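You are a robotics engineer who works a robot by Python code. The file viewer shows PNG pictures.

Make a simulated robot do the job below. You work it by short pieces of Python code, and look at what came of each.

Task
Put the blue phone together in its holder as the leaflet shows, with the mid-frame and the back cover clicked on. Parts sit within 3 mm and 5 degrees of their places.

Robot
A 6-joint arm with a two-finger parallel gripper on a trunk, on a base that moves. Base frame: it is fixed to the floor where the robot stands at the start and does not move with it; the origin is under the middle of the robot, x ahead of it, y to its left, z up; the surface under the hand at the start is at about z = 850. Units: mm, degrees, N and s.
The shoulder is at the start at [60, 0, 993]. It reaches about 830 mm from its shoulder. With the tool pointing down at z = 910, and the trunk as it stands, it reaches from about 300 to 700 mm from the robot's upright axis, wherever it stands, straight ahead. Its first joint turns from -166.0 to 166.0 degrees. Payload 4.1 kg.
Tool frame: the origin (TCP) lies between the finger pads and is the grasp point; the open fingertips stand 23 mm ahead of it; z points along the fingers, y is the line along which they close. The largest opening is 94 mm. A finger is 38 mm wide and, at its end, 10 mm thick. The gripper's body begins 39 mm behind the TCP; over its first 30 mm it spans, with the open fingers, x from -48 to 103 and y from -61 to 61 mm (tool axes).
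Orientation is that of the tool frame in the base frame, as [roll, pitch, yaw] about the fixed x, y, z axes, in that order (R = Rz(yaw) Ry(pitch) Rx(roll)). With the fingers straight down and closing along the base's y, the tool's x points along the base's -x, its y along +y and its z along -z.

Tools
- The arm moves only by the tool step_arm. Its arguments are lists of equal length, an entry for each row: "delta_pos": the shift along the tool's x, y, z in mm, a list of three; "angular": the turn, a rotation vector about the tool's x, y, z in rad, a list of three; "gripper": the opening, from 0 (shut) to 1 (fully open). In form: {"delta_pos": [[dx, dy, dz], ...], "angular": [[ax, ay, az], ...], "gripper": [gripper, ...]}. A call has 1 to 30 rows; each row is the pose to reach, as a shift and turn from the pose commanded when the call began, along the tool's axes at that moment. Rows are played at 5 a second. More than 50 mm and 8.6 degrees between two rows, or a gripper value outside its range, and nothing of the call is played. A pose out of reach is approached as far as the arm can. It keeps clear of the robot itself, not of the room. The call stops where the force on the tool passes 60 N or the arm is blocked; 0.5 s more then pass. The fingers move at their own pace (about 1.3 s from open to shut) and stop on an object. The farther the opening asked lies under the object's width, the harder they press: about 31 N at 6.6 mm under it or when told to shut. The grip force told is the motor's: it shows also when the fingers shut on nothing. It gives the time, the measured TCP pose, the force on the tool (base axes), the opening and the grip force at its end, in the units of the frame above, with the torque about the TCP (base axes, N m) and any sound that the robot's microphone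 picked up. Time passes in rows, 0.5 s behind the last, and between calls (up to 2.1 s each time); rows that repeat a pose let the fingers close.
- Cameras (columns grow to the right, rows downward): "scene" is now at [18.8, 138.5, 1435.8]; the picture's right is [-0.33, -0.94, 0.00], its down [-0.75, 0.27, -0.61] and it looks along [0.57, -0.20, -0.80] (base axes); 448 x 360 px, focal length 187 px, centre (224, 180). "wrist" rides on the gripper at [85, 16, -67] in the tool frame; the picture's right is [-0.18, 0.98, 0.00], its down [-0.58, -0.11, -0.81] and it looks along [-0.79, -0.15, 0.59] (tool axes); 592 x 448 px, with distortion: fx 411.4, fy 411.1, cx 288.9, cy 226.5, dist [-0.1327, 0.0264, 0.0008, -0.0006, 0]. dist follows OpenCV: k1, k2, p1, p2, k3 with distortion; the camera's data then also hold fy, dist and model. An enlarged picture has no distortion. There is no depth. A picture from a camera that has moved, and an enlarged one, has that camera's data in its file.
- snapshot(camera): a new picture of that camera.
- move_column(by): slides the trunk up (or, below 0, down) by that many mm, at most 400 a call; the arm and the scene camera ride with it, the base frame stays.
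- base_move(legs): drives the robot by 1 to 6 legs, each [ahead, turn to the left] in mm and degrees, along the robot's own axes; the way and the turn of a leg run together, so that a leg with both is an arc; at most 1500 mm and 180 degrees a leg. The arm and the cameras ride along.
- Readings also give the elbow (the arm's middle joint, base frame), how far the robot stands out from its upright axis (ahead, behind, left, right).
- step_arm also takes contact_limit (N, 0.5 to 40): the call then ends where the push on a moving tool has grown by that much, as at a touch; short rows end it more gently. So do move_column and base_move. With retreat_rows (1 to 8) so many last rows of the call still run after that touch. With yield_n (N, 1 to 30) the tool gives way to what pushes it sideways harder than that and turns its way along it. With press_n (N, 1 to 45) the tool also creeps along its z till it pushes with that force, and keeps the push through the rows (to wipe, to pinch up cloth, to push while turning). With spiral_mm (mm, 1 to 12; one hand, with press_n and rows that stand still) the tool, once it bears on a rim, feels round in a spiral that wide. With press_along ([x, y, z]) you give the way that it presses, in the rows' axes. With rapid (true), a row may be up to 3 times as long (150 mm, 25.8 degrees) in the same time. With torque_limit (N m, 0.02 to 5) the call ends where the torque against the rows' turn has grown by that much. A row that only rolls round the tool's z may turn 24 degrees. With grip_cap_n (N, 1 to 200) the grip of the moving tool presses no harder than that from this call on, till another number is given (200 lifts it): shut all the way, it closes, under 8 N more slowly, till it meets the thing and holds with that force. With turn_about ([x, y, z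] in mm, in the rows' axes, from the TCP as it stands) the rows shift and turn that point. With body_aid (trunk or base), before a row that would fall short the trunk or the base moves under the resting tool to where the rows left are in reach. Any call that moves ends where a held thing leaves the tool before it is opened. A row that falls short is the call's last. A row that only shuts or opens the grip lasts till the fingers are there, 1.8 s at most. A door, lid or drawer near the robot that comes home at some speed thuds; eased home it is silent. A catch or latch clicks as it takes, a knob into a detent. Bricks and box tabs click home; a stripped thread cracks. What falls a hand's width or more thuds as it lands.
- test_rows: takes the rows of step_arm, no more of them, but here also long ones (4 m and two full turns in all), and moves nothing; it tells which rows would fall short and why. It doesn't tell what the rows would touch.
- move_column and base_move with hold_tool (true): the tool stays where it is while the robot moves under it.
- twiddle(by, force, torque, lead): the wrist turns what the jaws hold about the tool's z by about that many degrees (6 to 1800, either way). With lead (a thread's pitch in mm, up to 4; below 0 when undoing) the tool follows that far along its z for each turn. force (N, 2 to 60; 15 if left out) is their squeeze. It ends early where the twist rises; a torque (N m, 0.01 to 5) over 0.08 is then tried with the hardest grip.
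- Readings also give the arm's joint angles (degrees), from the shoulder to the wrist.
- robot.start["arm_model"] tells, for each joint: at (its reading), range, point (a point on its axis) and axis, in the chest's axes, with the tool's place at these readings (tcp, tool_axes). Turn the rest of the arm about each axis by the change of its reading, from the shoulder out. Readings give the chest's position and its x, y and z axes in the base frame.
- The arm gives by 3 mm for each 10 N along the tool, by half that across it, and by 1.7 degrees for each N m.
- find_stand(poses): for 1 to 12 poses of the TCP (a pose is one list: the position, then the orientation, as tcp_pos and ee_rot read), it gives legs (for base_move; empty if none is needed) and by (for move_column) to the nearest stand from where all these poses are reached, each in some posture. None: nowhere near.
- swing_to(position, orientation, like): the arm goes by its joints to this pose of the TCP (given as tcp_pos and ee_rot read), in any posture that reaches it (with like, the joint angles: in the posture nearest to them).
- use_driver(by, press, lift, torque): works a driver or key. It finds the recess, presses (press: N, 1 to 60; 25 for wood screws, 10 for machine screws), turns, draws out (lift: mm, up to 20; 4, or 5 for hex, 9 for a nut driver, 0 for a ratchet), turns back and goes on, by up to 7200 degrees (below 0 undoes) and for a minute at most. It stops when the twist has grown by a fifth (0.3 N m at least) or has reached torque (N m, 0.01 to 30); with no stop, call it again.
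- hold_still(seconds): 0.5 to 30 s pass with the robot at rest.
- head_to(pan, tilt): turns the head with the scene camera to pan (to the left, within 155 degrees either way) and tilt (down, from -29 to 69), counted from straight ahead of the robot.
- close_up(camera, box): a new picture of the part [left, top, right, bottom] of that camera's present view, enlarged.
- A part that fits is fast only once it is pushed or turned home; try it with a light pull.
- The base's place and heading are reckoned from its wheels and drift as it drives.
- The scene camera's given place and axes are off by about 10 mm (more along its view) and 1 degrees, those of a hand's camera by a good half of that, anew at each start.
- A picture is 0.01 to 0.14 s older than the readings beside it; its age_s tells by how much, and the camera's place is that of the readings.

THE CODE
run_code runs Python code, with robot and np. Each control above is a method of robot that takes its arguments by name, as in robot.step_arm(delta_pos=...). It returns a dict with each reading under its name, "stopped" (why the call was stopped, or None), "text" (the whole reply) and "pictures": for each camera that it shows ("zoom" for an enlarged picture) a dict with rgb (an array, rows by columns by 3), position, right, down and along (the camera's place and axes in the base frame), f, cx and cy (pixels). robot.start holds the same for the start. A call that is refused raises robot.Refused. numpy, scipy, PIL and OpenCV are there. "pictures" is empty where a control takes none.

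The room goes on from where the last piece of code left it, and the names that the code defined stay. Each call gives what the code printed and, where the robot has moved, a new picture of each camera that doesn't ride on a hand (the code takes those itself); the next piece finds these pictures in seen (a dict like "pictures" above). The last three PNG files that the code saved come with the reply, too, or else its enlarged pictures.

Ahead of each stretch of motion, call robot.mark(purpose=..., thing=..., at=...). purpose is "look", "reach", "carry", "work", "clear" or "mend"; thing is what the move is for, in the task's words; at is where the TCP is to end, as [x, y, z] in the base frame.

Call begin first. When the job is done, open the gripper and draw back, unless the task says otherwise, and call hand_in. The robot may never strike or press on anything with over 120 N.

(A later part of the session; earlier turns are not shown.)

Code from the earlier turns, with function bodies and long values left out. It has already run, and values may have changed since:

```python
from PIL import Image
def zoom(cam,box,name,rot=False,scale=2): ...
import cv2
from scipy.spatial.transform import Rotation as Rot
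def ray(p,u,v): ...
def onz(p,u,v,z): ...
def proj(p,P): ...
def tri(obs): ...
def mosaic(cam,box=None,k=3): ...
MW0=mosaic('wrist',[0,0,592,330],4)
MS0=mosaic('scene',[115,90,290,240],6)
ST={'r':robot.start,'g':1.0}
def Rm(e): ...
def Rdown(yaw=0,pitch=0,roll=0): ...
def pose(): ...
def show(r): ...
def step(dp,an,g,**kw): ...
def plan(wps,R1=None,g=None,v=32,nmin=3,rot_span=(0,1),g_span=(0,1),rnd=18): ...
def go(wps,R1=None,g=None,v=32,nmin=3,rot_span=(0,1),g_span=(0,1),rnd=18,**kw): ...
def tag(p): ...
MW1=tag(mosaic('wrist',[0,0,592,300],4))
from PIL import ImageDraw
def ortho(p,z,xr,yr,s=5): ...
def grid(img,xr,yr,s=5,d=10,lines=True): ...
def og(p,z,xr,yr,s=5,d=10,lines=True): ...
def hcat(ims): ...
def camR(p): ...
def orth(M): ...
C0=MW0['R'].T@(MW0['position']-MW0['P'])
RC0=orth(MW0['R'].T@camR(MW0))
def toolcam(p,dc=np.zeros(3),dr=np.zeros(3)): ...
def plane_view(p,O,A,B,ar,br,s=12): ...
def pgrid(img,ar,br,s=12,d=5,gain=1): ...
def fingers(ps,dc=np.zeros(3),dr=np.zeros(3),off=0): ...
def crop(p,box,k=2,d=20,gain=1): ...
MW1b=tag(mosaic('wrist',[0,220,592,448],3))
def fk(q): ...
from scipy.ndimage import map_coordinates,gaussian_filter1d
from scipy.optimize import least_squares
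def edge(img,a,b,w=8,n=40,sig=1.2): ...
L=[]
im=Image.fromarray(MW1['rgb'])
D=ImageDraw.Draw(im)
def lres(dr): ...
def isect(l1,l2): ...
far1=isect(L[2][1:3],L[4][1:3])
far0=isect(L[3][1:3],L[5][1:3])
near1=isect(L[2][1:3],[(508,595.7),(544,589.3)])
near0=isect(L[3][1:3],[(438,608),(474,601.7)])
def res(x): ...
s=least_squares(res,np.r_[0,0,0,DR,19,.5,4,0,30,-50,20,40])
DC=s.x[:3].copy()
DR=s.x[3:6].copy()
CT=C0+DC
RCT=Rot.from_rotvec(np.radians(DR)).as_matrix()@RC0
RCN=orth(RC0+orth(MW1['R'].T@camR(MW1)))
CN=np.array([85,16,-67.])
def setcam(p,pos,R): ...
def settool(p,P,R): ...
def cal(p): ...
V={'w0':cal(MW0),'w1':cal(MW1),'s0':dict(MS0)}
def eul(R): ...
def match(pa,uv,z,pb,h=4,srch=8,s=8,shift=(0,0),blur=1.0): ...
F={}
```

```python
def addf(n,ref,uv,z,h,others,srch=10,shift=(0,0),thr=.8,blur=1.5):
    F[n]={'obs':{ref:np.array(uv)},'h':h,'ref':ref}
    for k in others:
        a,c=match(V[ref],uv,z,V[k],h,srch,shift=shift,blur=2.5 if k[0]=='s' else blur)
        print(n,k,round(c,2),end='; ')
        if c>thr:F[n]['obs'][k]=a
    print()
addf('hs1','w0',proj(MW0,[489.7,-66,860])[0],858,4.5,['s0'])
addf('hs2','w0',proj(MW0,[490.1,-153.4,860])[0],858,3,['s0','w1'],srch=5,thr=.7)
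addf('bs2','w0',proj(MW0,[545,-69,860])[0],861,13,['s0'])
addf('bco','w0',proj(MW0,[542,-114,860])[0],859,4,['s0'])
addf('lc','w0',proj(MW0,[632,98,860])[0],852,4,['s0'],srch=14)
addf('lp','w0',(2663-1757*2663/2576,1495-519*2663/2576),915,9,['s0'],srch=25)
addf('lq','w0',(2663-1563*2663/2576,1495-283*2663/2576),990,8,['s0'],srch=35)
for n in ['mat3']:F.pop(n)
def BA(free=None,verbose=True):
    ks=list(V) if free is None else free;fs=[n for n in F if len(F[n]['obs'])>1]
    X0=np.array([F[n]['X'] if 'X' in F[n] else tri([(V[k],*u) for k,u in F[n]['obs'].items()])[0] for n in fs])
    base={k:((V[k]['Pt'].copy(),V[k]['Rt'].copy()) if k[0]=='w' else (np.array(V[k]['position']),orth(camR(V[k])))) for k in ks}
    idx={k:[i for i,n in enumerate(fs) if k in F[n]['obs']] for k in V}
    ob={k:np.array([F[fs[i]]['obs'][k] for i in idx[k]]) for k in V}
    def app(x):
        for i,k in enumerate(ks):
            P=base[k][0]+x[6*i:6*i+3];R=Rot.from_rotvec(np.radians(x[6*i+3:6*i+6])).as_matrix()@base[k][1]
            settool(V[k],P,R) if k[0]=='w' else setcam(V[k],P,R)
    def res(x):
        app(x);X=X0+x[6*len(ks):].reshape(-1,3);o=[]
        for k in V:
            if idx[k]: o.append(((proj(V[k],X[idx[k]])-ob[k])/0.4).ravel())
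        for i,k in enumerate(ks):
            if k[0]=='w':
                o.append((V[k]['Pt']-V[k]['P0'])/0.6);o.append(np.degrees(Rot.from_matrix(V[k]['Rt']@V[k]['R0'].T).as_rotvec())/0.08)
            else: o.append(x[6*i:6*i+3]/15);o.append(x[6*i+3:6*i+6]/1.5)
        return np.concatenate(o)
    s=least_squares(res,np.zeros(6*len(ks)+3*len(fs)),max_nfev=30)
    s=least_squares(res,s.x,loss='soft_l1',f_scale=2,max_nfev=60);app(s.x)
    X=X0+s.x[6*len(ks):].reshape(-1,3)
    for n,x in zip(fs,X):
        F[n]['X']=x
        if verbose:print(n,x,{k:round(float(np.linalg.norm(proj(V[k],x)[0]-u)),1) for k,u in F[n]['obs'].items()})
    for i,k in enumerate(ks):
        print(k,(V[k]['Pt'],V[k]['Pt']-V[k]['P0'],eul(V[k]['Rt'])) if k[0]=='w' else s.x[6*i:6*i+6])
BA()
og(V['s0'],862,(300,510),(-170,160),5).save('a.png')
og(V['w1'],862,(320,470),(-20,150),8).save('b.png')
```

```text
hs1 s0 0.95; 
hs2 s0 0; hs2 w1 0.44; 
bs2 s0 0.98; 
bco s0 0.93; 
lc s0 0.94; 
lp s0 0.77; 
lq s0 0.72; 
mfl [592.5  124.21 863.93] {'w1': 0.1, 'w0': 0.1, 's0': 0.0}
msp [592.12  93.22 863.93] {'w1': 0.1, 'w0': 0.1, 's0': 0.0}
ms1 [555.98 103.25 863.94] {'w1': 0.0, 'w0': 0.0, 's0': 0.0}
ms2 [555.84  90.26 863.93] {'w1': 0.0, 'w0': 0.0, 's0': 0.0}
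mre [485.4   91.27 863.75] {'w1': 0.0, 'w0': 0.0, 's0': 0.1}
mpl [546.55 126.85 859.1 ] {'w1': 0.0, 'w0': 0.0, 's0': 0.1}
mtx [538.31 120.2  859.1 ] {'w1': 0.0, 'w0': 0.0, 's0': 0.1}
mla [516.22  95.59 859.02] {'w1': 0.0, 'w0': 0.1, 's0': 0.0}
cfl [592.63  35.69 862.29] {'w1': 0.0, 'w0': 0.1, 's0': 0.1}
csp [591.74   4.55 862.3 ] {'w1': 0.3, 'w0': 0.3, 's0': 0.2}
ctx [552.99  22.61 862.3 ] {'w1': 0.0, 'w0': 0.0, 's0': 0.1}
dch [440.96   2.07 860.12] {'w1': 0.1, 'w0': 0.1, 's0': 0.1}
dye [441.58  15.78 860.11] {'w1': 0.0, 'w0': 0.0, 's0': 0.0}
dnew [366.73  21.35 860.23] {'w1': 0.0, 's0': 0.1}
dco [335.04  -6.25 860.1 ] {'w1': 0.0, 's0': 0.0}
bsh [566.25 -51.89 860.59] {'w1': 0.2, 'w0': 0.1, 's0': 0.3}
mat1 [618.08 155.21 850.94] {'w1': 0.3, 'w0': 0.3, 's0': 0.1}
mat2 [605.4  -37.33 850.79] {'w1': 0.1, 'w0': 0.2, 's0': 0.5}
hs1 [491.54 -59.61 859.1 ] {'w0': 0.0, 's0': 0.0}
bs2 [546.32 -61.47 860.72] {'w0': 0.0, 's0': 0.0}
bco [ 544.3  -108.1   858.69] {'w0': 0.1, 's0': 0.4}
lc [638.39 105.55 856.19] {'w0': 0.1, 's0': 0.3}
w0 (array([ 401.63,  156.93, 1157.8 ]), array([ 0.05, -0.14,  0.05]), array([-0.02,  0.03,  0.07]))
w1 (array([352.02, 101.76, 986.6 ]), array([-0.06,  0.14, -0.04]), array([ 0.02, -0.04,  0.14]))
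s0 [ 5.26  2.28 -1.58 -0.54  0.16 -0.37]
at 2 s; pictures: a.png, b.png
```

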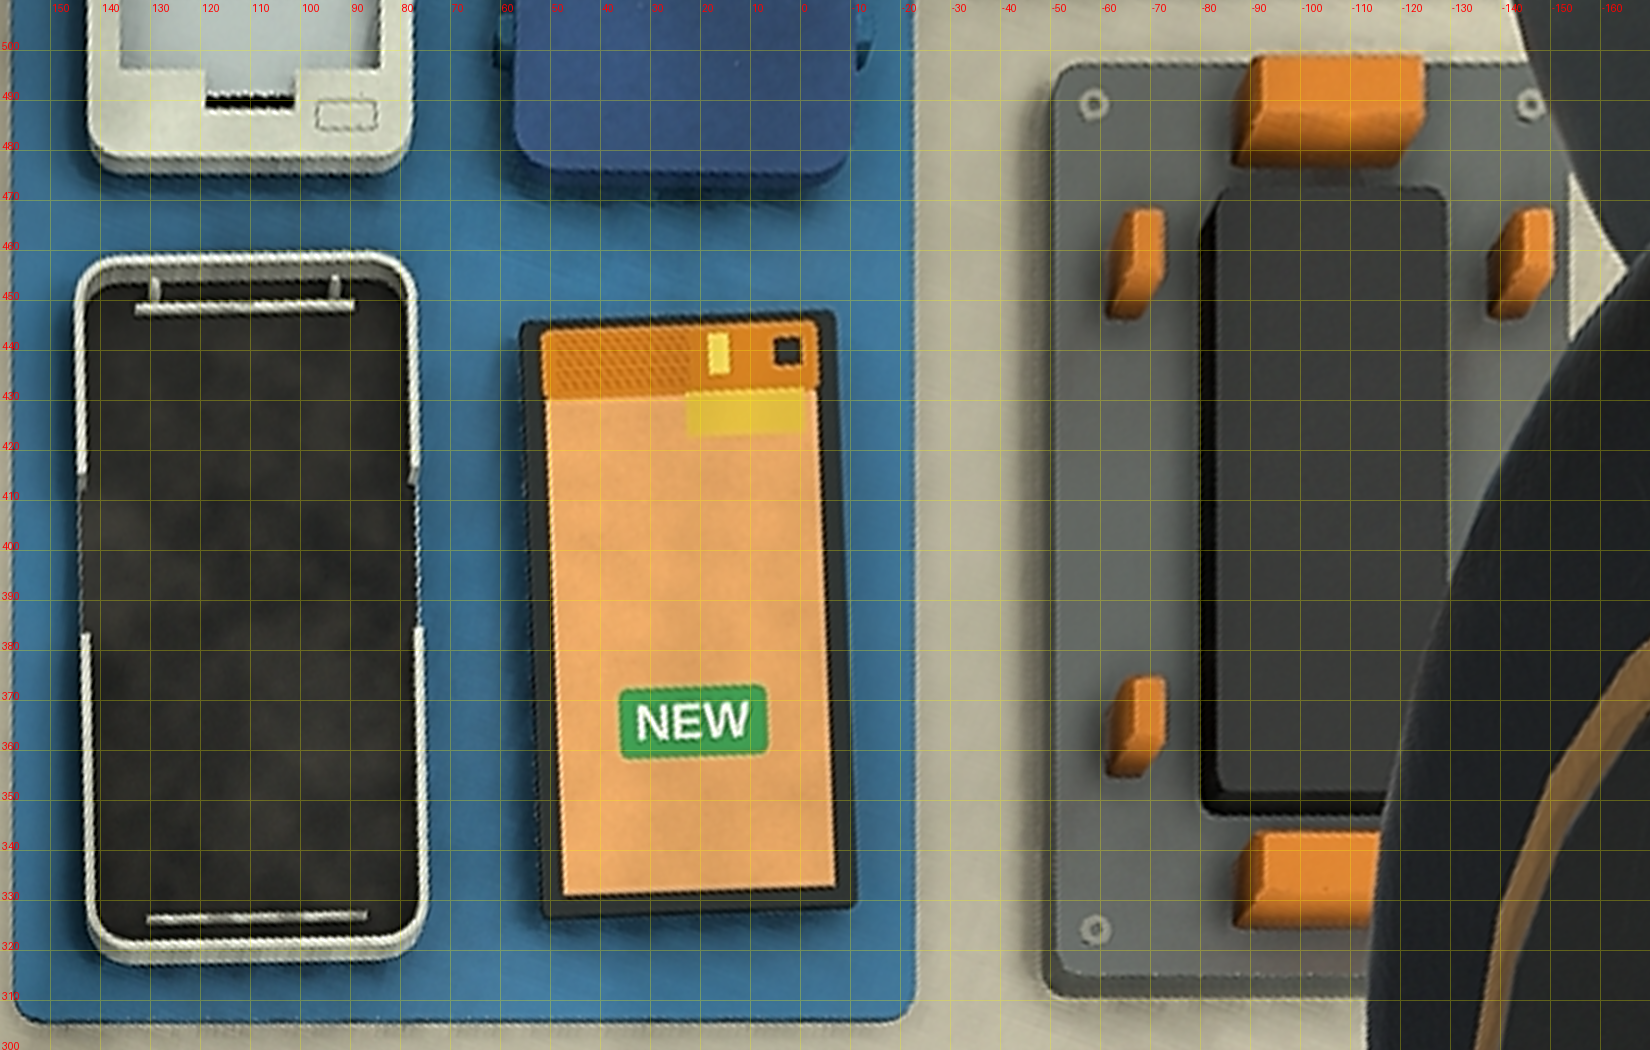

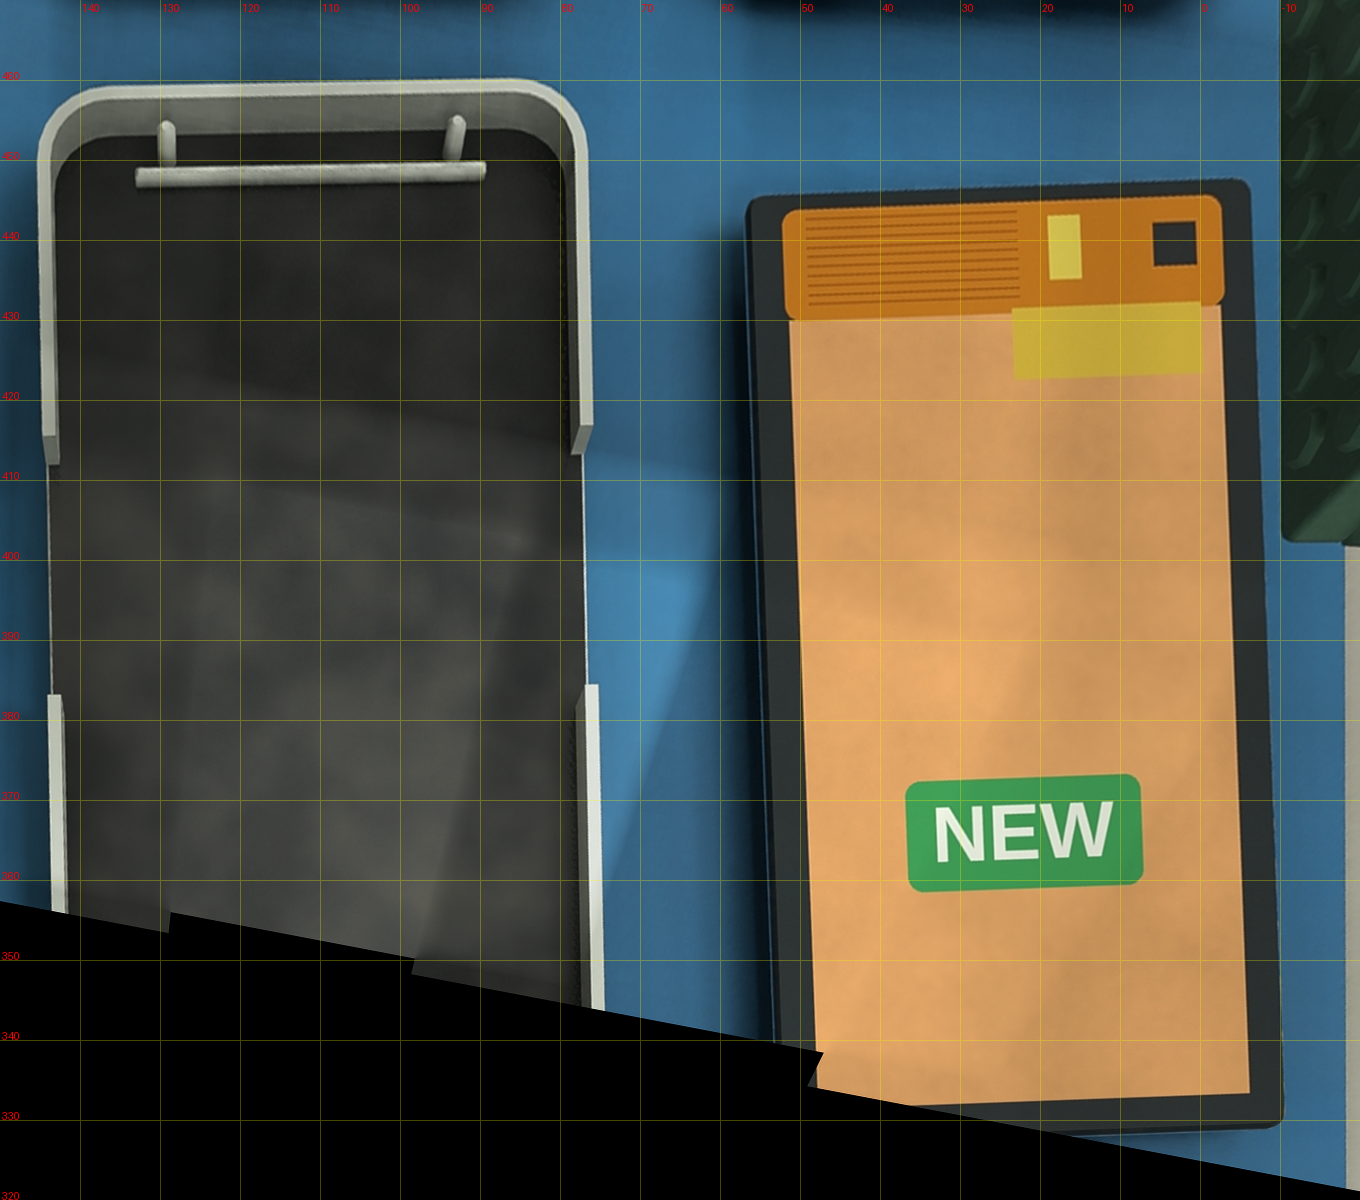

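```python
def pose():
    if 'fix' in ST and ST['fix'][0] is ST['r']: return ST['fix'][1].copy(),ST['fix'][2].copy()
    q=cal(robot.snapshot(camera='wrist')['pictures']['wrist']);ST['fix']=(ST['r'],q['Pt'],q['Rt'])
    return q['Pt'].copy(),q['Rt'].copy()
def locate(k,skip=(),srch=4,use=True,thr=.88):
    q=V[k];obs=[]
    for n,f in F.items():
        if 'X' not in f or f.get('gone') or n.startswith(tuple(skip)): continue
        uv=proj(q,f['X'])[0]
        if not(0<uv[0]<q['rgb'].shape[1] and 0<uv[1]<q['rgb'].shape[0]): continue
        a,c=match(V[f['ref']],f['obs'][f['ref']],f['X'][2],q,f['h'],srch,blur=1.5)
        if c>thr: obs.append((n,a));f['obs'][k]=a
    if not obs: print('no features');return
    X=np.array([F[n]['X'] for n,a in obs]);U=np.array([a for n,a in obs])
    sc=np.linalg.norm(X-q['position'],axis=1)[:,None]/q['f']
    def res(x):
        settool(q,q['P0']+x[:3],Rot.from_rotvec(np.radians(x[3:])).as_matrix()@q['R0'])
        return np.r_[((proj(q,X)-U)*sc/0.1).ravel(),x[:3]/0.7,x[3:]/0.08]
    s=least_squares(res,np.zeros(6),loss='soft_l1',f_scale=2);e=res(s.x)
    print(k,'tool',q['Pt'],'corr',s.x,'eul',eul(q['Rt']),{n:round(float(np.linalg.norm(e[2*i:2*i+2]))*.1,2) for i,(n,a) in enumerate(obs)})
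    if use: ST['fix']=(ST['r'],q['Pt'].copy(),q['Rt'].copy())
def look(k,name='a.png',kk=4,**kw):
    V[k]=cal(tag(mosaic('wrist',[0,0,592,300],kk)));print('read',V[k]['P0'],eul(V[k]['R0']))
    locate(k,**kw)
    im=Image.fromarray(V[k]['rgb']).rotate(180);im.resize((1600,int(1600*im.height/im.width)),Image.LANCZOS).save(name)
    return V[k]
ST['fix']=(ST['r'],V['w1']['Pt'],V['w1']['Rt'])
robot.mark(purpose='reach',thing='front frame of the phone',at=[380.3,109.6,877.5])
r=go([[380.3,109.6,925],[380.3,109.6,893]],Rdown(1.15),g=78/94,rnd=30)
q=look('w2')
```

```text
{'t': 3.7, 'tcp_pos': [381.2, 107.3, 890.8], 'ee_rot': [-180.0, -0.3, -179.0], 'contact_force': [-1.0, 0.2, -0.2], 'torque': [0.04, -0.01, 0.0], 'grip_width': 78.0, 'grip_force': 0.1, 'stopped': None}
   ["joints allow a turn about the tool's z of: [150.0, -190.0]"]
read [381.53 108.05 890.75] [-0.09  0.25  1.25]
no features
at 4 s; pictures: scene, a.png
```

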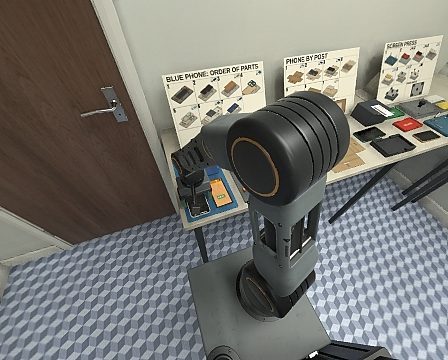

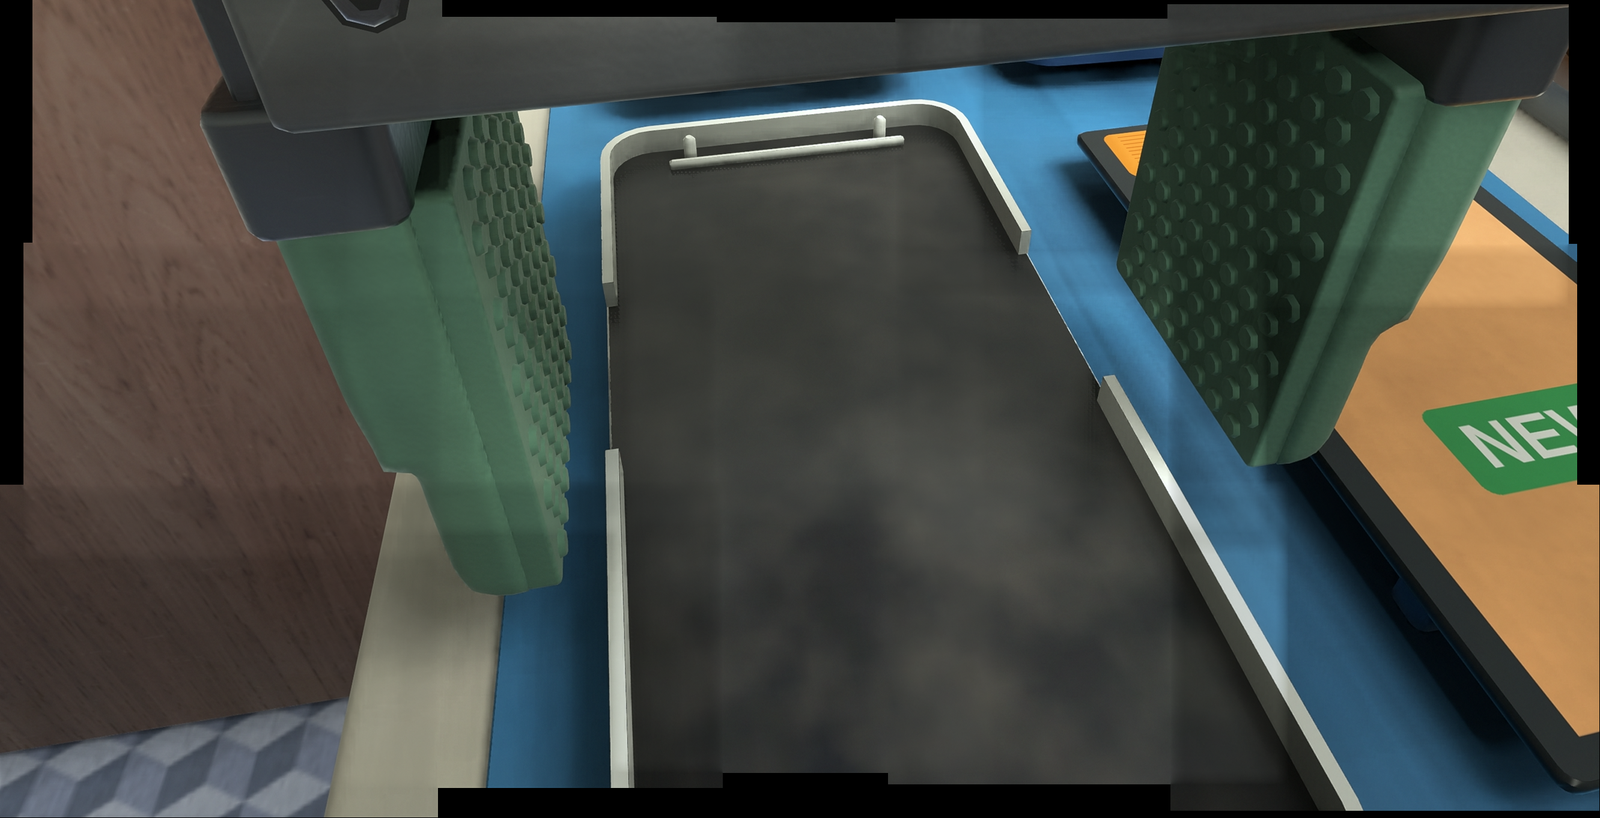

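```python
print(fk(ST['r']['joint angles'])[0]+ST['r']['chest position'],eul(fk(ST['r']['joint angles'])[1]),ST['r']['chest position'],ST['r']['chest axes'],ST['r']['joint angles'])
hcat([og(V['w1'],862,(340,470),(45,150),8,5),og(V['w2'],862,(340,470),(15,150),8,5)]).save('a.png')
V['s2']=tag(mosaic('scene',[155,55,290,240],6))
Image.fromarray(V['s2']['rgb']).save('b.png');MS2=V.pop('s2')
```

```text
[380.11 107.41 892.51] [-0.09  0.29  1.1 ] [-0.9, 0.8, 994.1] [[1.0, 0.0, 0.0001], [0.0, 1.0, -0.0001], [-0.0001, 0.0001, 1.0]] [-18.4, 9.5, 0.0, 128.6, 0.0, 42.2, 17.3]
at 4 s; pictures: a.png, b.png
```

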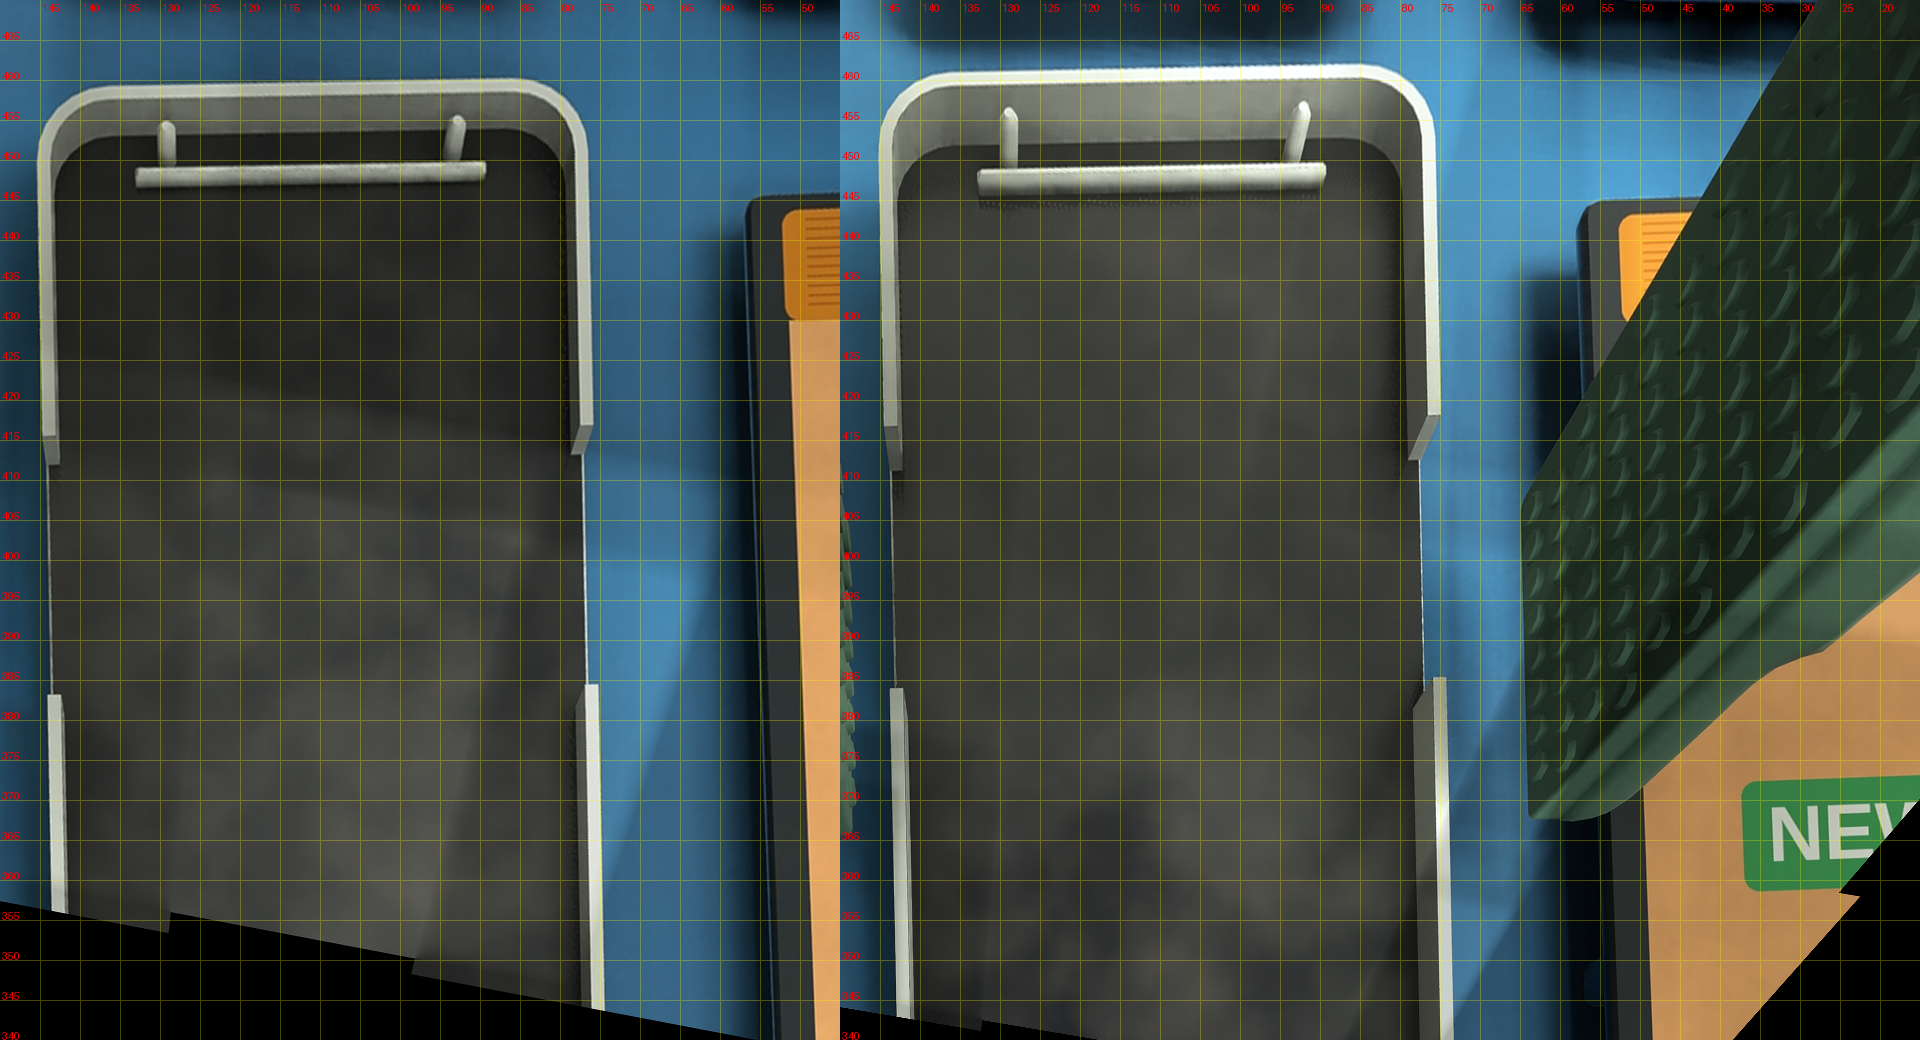

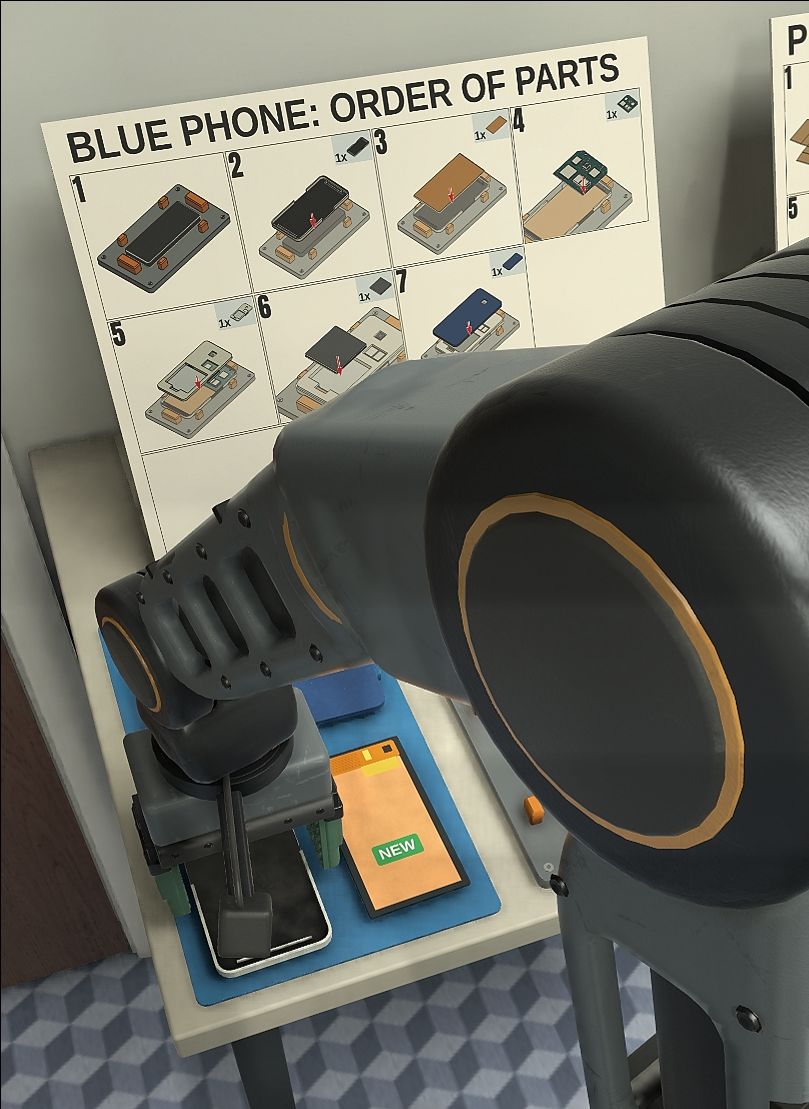

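```python
def addw(n,ref,xyz,h,others,**kw): addf(n,ref,proj(V[ref],xyz)[0],xyz[2],h,others,**kw)
def addm(n,z,h,**o):
    F[n]={'obs':{k:proj(V[k],[*xy,z])[0] for k,xy in o.items()},'h':h,'ref':list(o)[-1]}
addw('dN','w1',[366,32,862],7,['w2','s0'],srch=4)
addw('dfl','w1',[442.3,50.7,862],2.2,['w2','w0'],srch=4)
addw('fnl','w1',[382.5,143.2,862],1.3,['w2'],srch=3)
addw('fnr','w1',[384,76,862],1.2,['w2'],srch=3,thr=.7)
addw('fp1','w1',[454.3,129.2,862],1.3,['w2'],srch=3,thr=.7)
addw('fp2','w1',[455,92.8,862],1.3,['w2'],srch=3,thr=.7)
addm('ffr',862,1.2,w1=(416.9,75.85),w2=(418.15,74.95))
addm('ffl',862,1.2,w1=(415.55,144.7),w2=(416.75,144.5))
addm('ffrb',862,1.2,w1=(413.25,77.05),w2=(412.55,77.5))
addm('fflb',862,1.2,w1=(412,142.6),w2=(411.2,142.2))
BA()
```

```text
dN w2 0.99; dN s0 0.99; 
dfl w2 0.99; dfl w0 0; 
fnl w2 0.98; 
fnr w2 0.93; 
fp1 w2 0.97; 
fp2 w2 0.96; 
mfl [592.57 124.18 864.01] {'w1': 0.1, 'w0': 0.1, 's0': 0.0}
msp [592.21  93.19 864.01] {'w1': 0.1, 'w0': 0.1, 's0': 0.0}
ms1 [556.08 103.21 864.  ] {'w1': 0.0, 'w0': 0.0, 's0': 0.0}
ms2 [555.94  90.21 864.  ] {'w1': 0.0, 'w0': 0.0, 's0': 0.0}
mre [485.53  91.2  863.77] {'w1': 0.0, 'w0': 0.0, 's0': 0.1}
mpl [546.64 126.79 859.15] {'w1': 0.0, 'w0': 0.0, 's0': 0.1}
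mtx [538.42 120.14 859.15] {'w1': 0.0, 'w0': 0.0, 's0': 0.1}
mla [516.33  95.52 859.06] {'w1': 0.1, 'w0': 0.1, 's0': 0.0}
cfl [592.74  35.67 862.38] {'w1': 0.0, 'w0': 0.1, 's0': 0.1}
csp [591.86   4.53 862.39] {'w1': 0.3, 'w0': 0.3, 's0': 0.2}
ctx [553.12  22.58 862.37] {'w1': 0.0, 'w0': 0.0, 's0': 0.1}
dch [441.12   1.98 860.15] {'w1': 0.1, 'w0': 0.1, 's0': 0.1}
dye [441.73  15.69 860.13] {'w1': 0.0, 'w0': 0.0, 's0': 0.0}
dnew [366.88  21.22 860.24] {'w1': 0.0, 's0': 0.1}
dco [335.21  -6.39 860.1 ] {'w1': 0.0, 's0': 0.0}
bsh [566.4  -51.91 860.67] {'w1': 0.2, 'w0': 0.1, 's0': 0.3}
mat1 [618.13 155.19 851.04] {'w1': 0.3, 'w0': 0.3, 's0': 0.1}
mat2 [605.52 -37.33 850.9 ] {'w1': 0.1, 'w0': 0.2, 's0': 0.6}
hs1 [491.71 -59.68 859.15] {'w0': 0.0, 's0': 0.0}
bs2 [546.47 -61.5  860.79] {'w0': 0.0, 's0': 0.0}
bco [ 544.47 -108.13  858.77] {'w0': 0.1, 's0': 0.3}
lc [638.42 105.54 856.33] {'w0': 0.1, 's0': 0.3}
dN [367.04  31.02 860.19] {'w1': 0.0, 'w2': 0.0, 's0': 0.1}
dfl [443.96  49.93 860.27] {'w1': 0.1, 'w2': 0.1}
fnl [381.42 142.85 864.05] {'w1': 0.2, 'w2': 0.1}
fnr [382.84  76.4  864.17] {'w1': 0.2, 'w2': 0.1}
fp1 [452.29 129.05 864.26] {'w1': 0.0, 'w2': 0.0}
fp2 [453.06  93.09 864.22] {'w1': 0.2, 'w2': 0.2}
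ffr [415.45  76.28 864.12] {'w1': 0.1, 'w2': 0.1}
ffl [413.97 144.36 864.27] {'w1': 0.0, 'w2': 0.0}
ffrb [415.37  76.31 859.31] {'w1': 0.2, 'w2': 0.1}
fflb [414.09 142.73 859.27] {'w1': 0.0, 'w2': 0.0}
w0 (array([ 401.71,  156.85, 1157.81]), array([ 0.13, -0.22,  0.06]), array([-0.03,  0.03,  0.09]))
w1 (array([352.1 , 101.62, 986.58]), array([ 0.02, -0.01, -0.07]), array([ 0.02, -0.06,  0.16]))
s0 [-0.06 -0.25 -0.13 -0.   -0.02  0.02]
w2 (array([381.37, 108.27, 890.76]), array([-0.16,  0.23,  0.01]), array([-0.1 ,  0.27,  1.2 ]))
at 4 s; pictures: none, as the robot has not moved
```

```python
def where():
    P,R=pose();print('  at',P,eul(R));return P,R
ST['fix']=(ST['r'],V['w2']['Pt'],V['w2']['Rt'])
r=go([[379.5,109.57,878.8]],Rdown(1.2),contact_limit=8)
where()
```

```text
{'t': 4.8, 'tcp_pos': [377.6, 107.4, 879.4], 'ee_rot': [179.8, 0.3, -179.0], 'contact_force': [-0.2, 0.6, -0.2], 'torque': [0.0, -0.02, 0.0], 'grip_width': 78.0, 'grip_force': 0.0, 'stopped': None}
   ["joints allow a turn about the tool's z of: [150.0, -190.0]"]
  at [380.63 108.75 877.62] [ 0.18 -0.38  1.1 ]
at 5 s; pictures: scene
```

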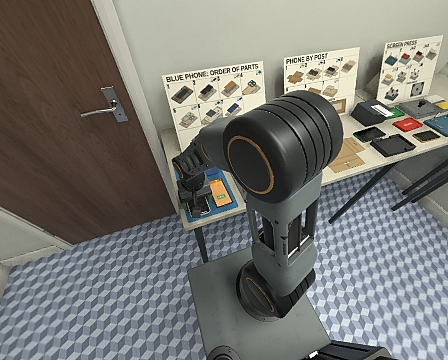

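```python
print(fk(ST['r']['joint angles'])[0]+ST['r']['chest position'],eul(fk(ST['r']['joint angles'])[1]),ST['r']['chest position'],ST['r']['joint angles'])
for n in('fnl','fnr','fp1','fp2'):F[n]['ref']='w2'
q=look('w3')
hcat([og(V['w2'],864.2,(340,470),(45,150),8,5),og(V['w3'],864.2,(340,470),(15,150),8,5)]).save('b.png')
```

```text
[377.71 108.64 880.59] [ 0.21 -0.46  1.12] [-0.8, 0.8, 994.1] [-18.7, 10.5, 0.0, 130.0, 0.1, 39.0, 17.5]
read [380.63 108.75 877.62] [ 0.18 -0.38  1.1 ]
w3 tool [379.   109.44 878.32] corr [-1.63  0.69  0.7  -0.02 -0.01  0.05] eul [ 0.16 -0.39  1.16] {'dfl': 0.05, 'fnl': 0.03, 'fnr': 0.06, 'ffr': 0.04, 'ffl': 0.04, 'ffrb': 0.01, 'fflb': 0.1}
at 5 s; pictures: a.png, b.png
```

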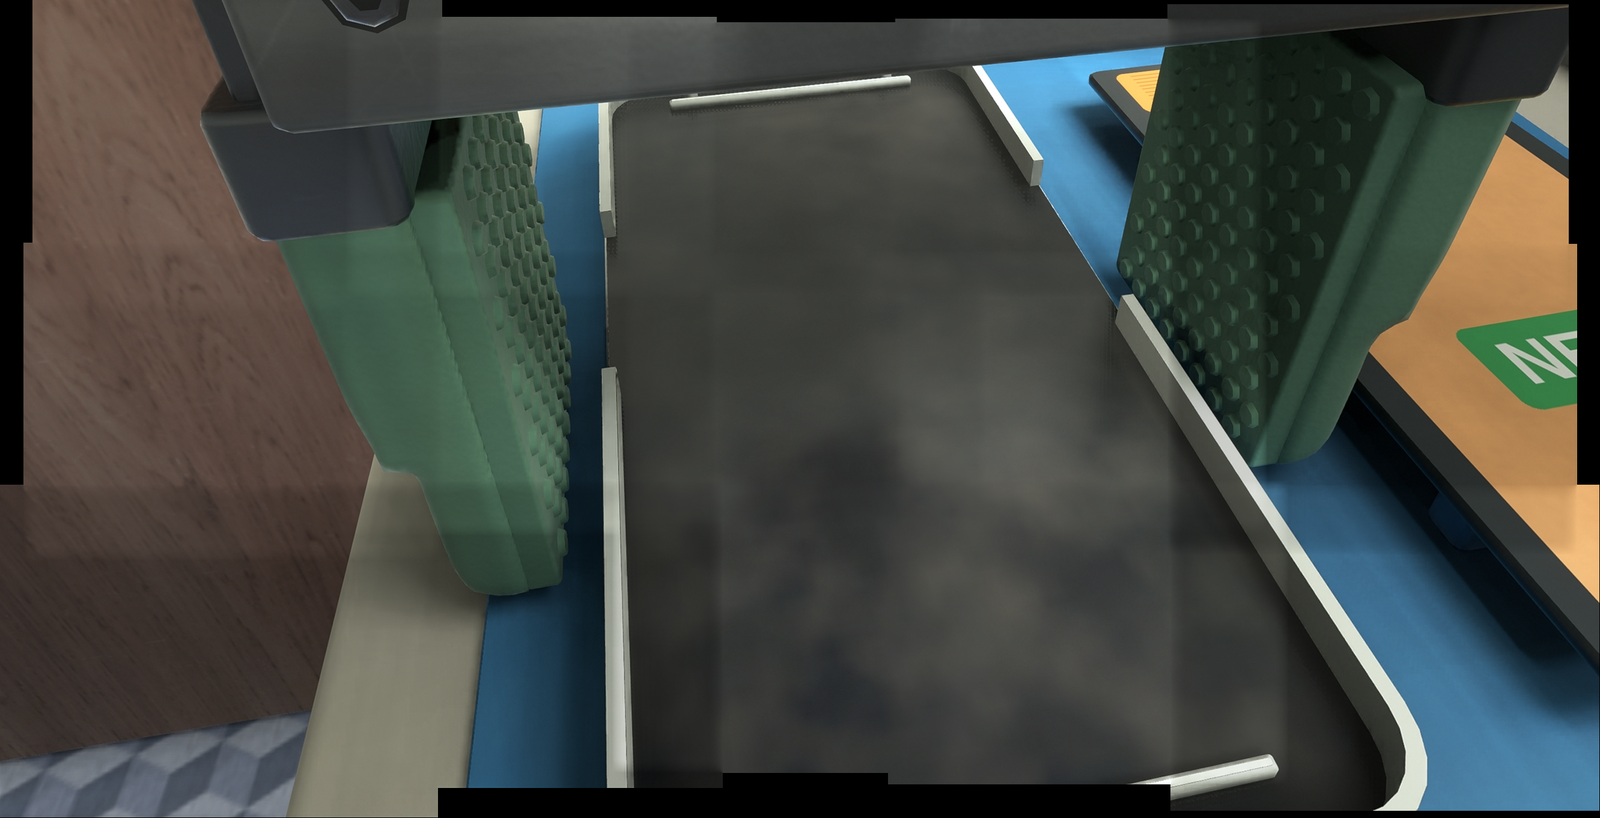

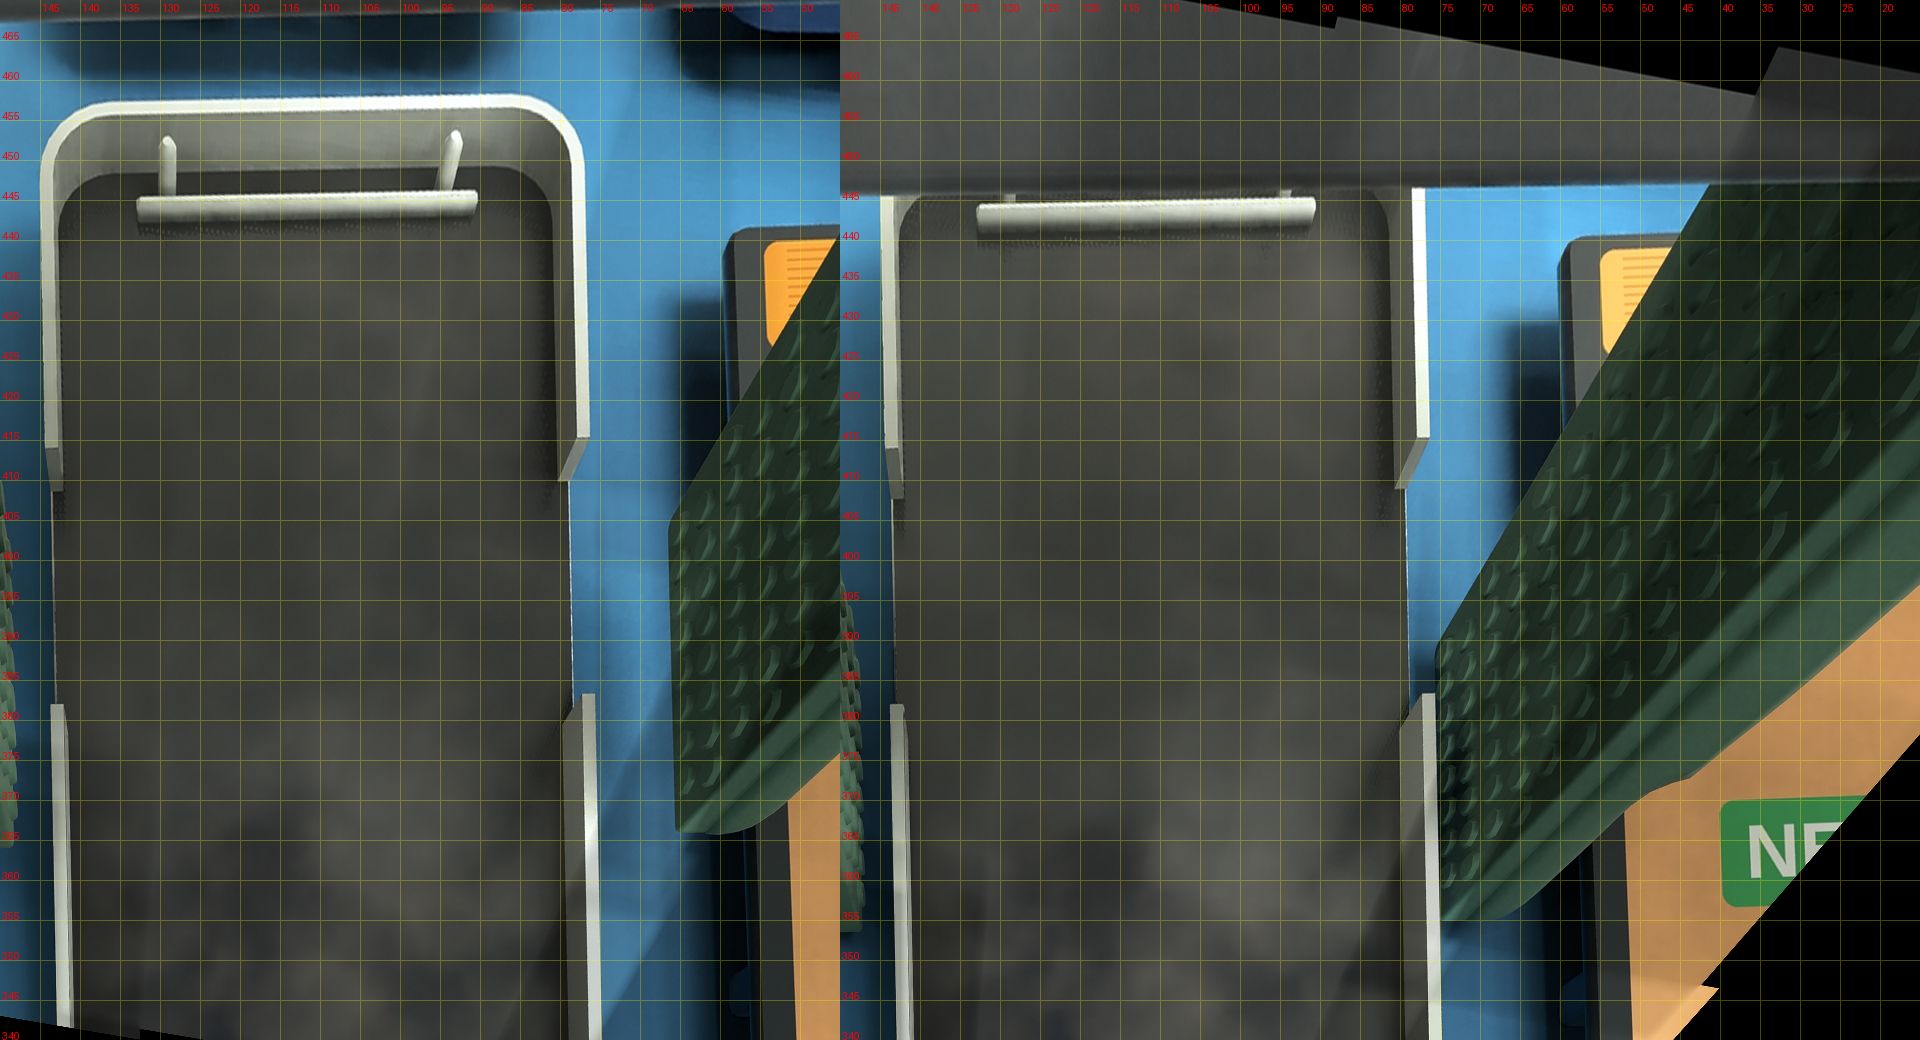

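```python
r=step([[0,0,0]],[[0,0,0]],[60/94],grip_cap_n=15)
where()
q=look('w4',skip=('f',),use=False)
hcat([og(V['w0'],866,(410,505),(-160,-45),8,5),og(V['s0'],866,(410,505),(-160,-45),8,5)]).save('b.png')
hcat([og(V['w1'],866,(320,505),(-160,-45),6,5),og(V['s0'],866,(320,505),(-160,-45),6,5)]).save('c.png')
```

```text
{'t': 6.0, 'tcp_pos': [377.3, 107.6, 879.7], 'ee_rot': [179.8, 0.3, -179.0], 'contact_force': [0.2, 0.2, -0.3], 'torque': [-0.03, 0.04, 0.0], 'grip_width': 67.5, 'grip_force': 14.2, 'stopped': None}
   ['mean force: [-0.16, -0.08, -0.07]', "joints allow a turn about the tool's z of: [150.0, -190.0]"]
  at [380.34 108.93 877.84] [ 0.14 -0.39  1.11]
read [380.34 108.93 877.84] [ 0.14 -0.39  1.11]
w4 tool [379.38 108.47 877.68] corr [-0.96 -0.46 -0.16  0.    0.   -0.01] eul [ 0.14 -0.39  1.1 ] {'dN': 0.01}
at 6 s; pictures: scene, a.png, b.png, c.png
```

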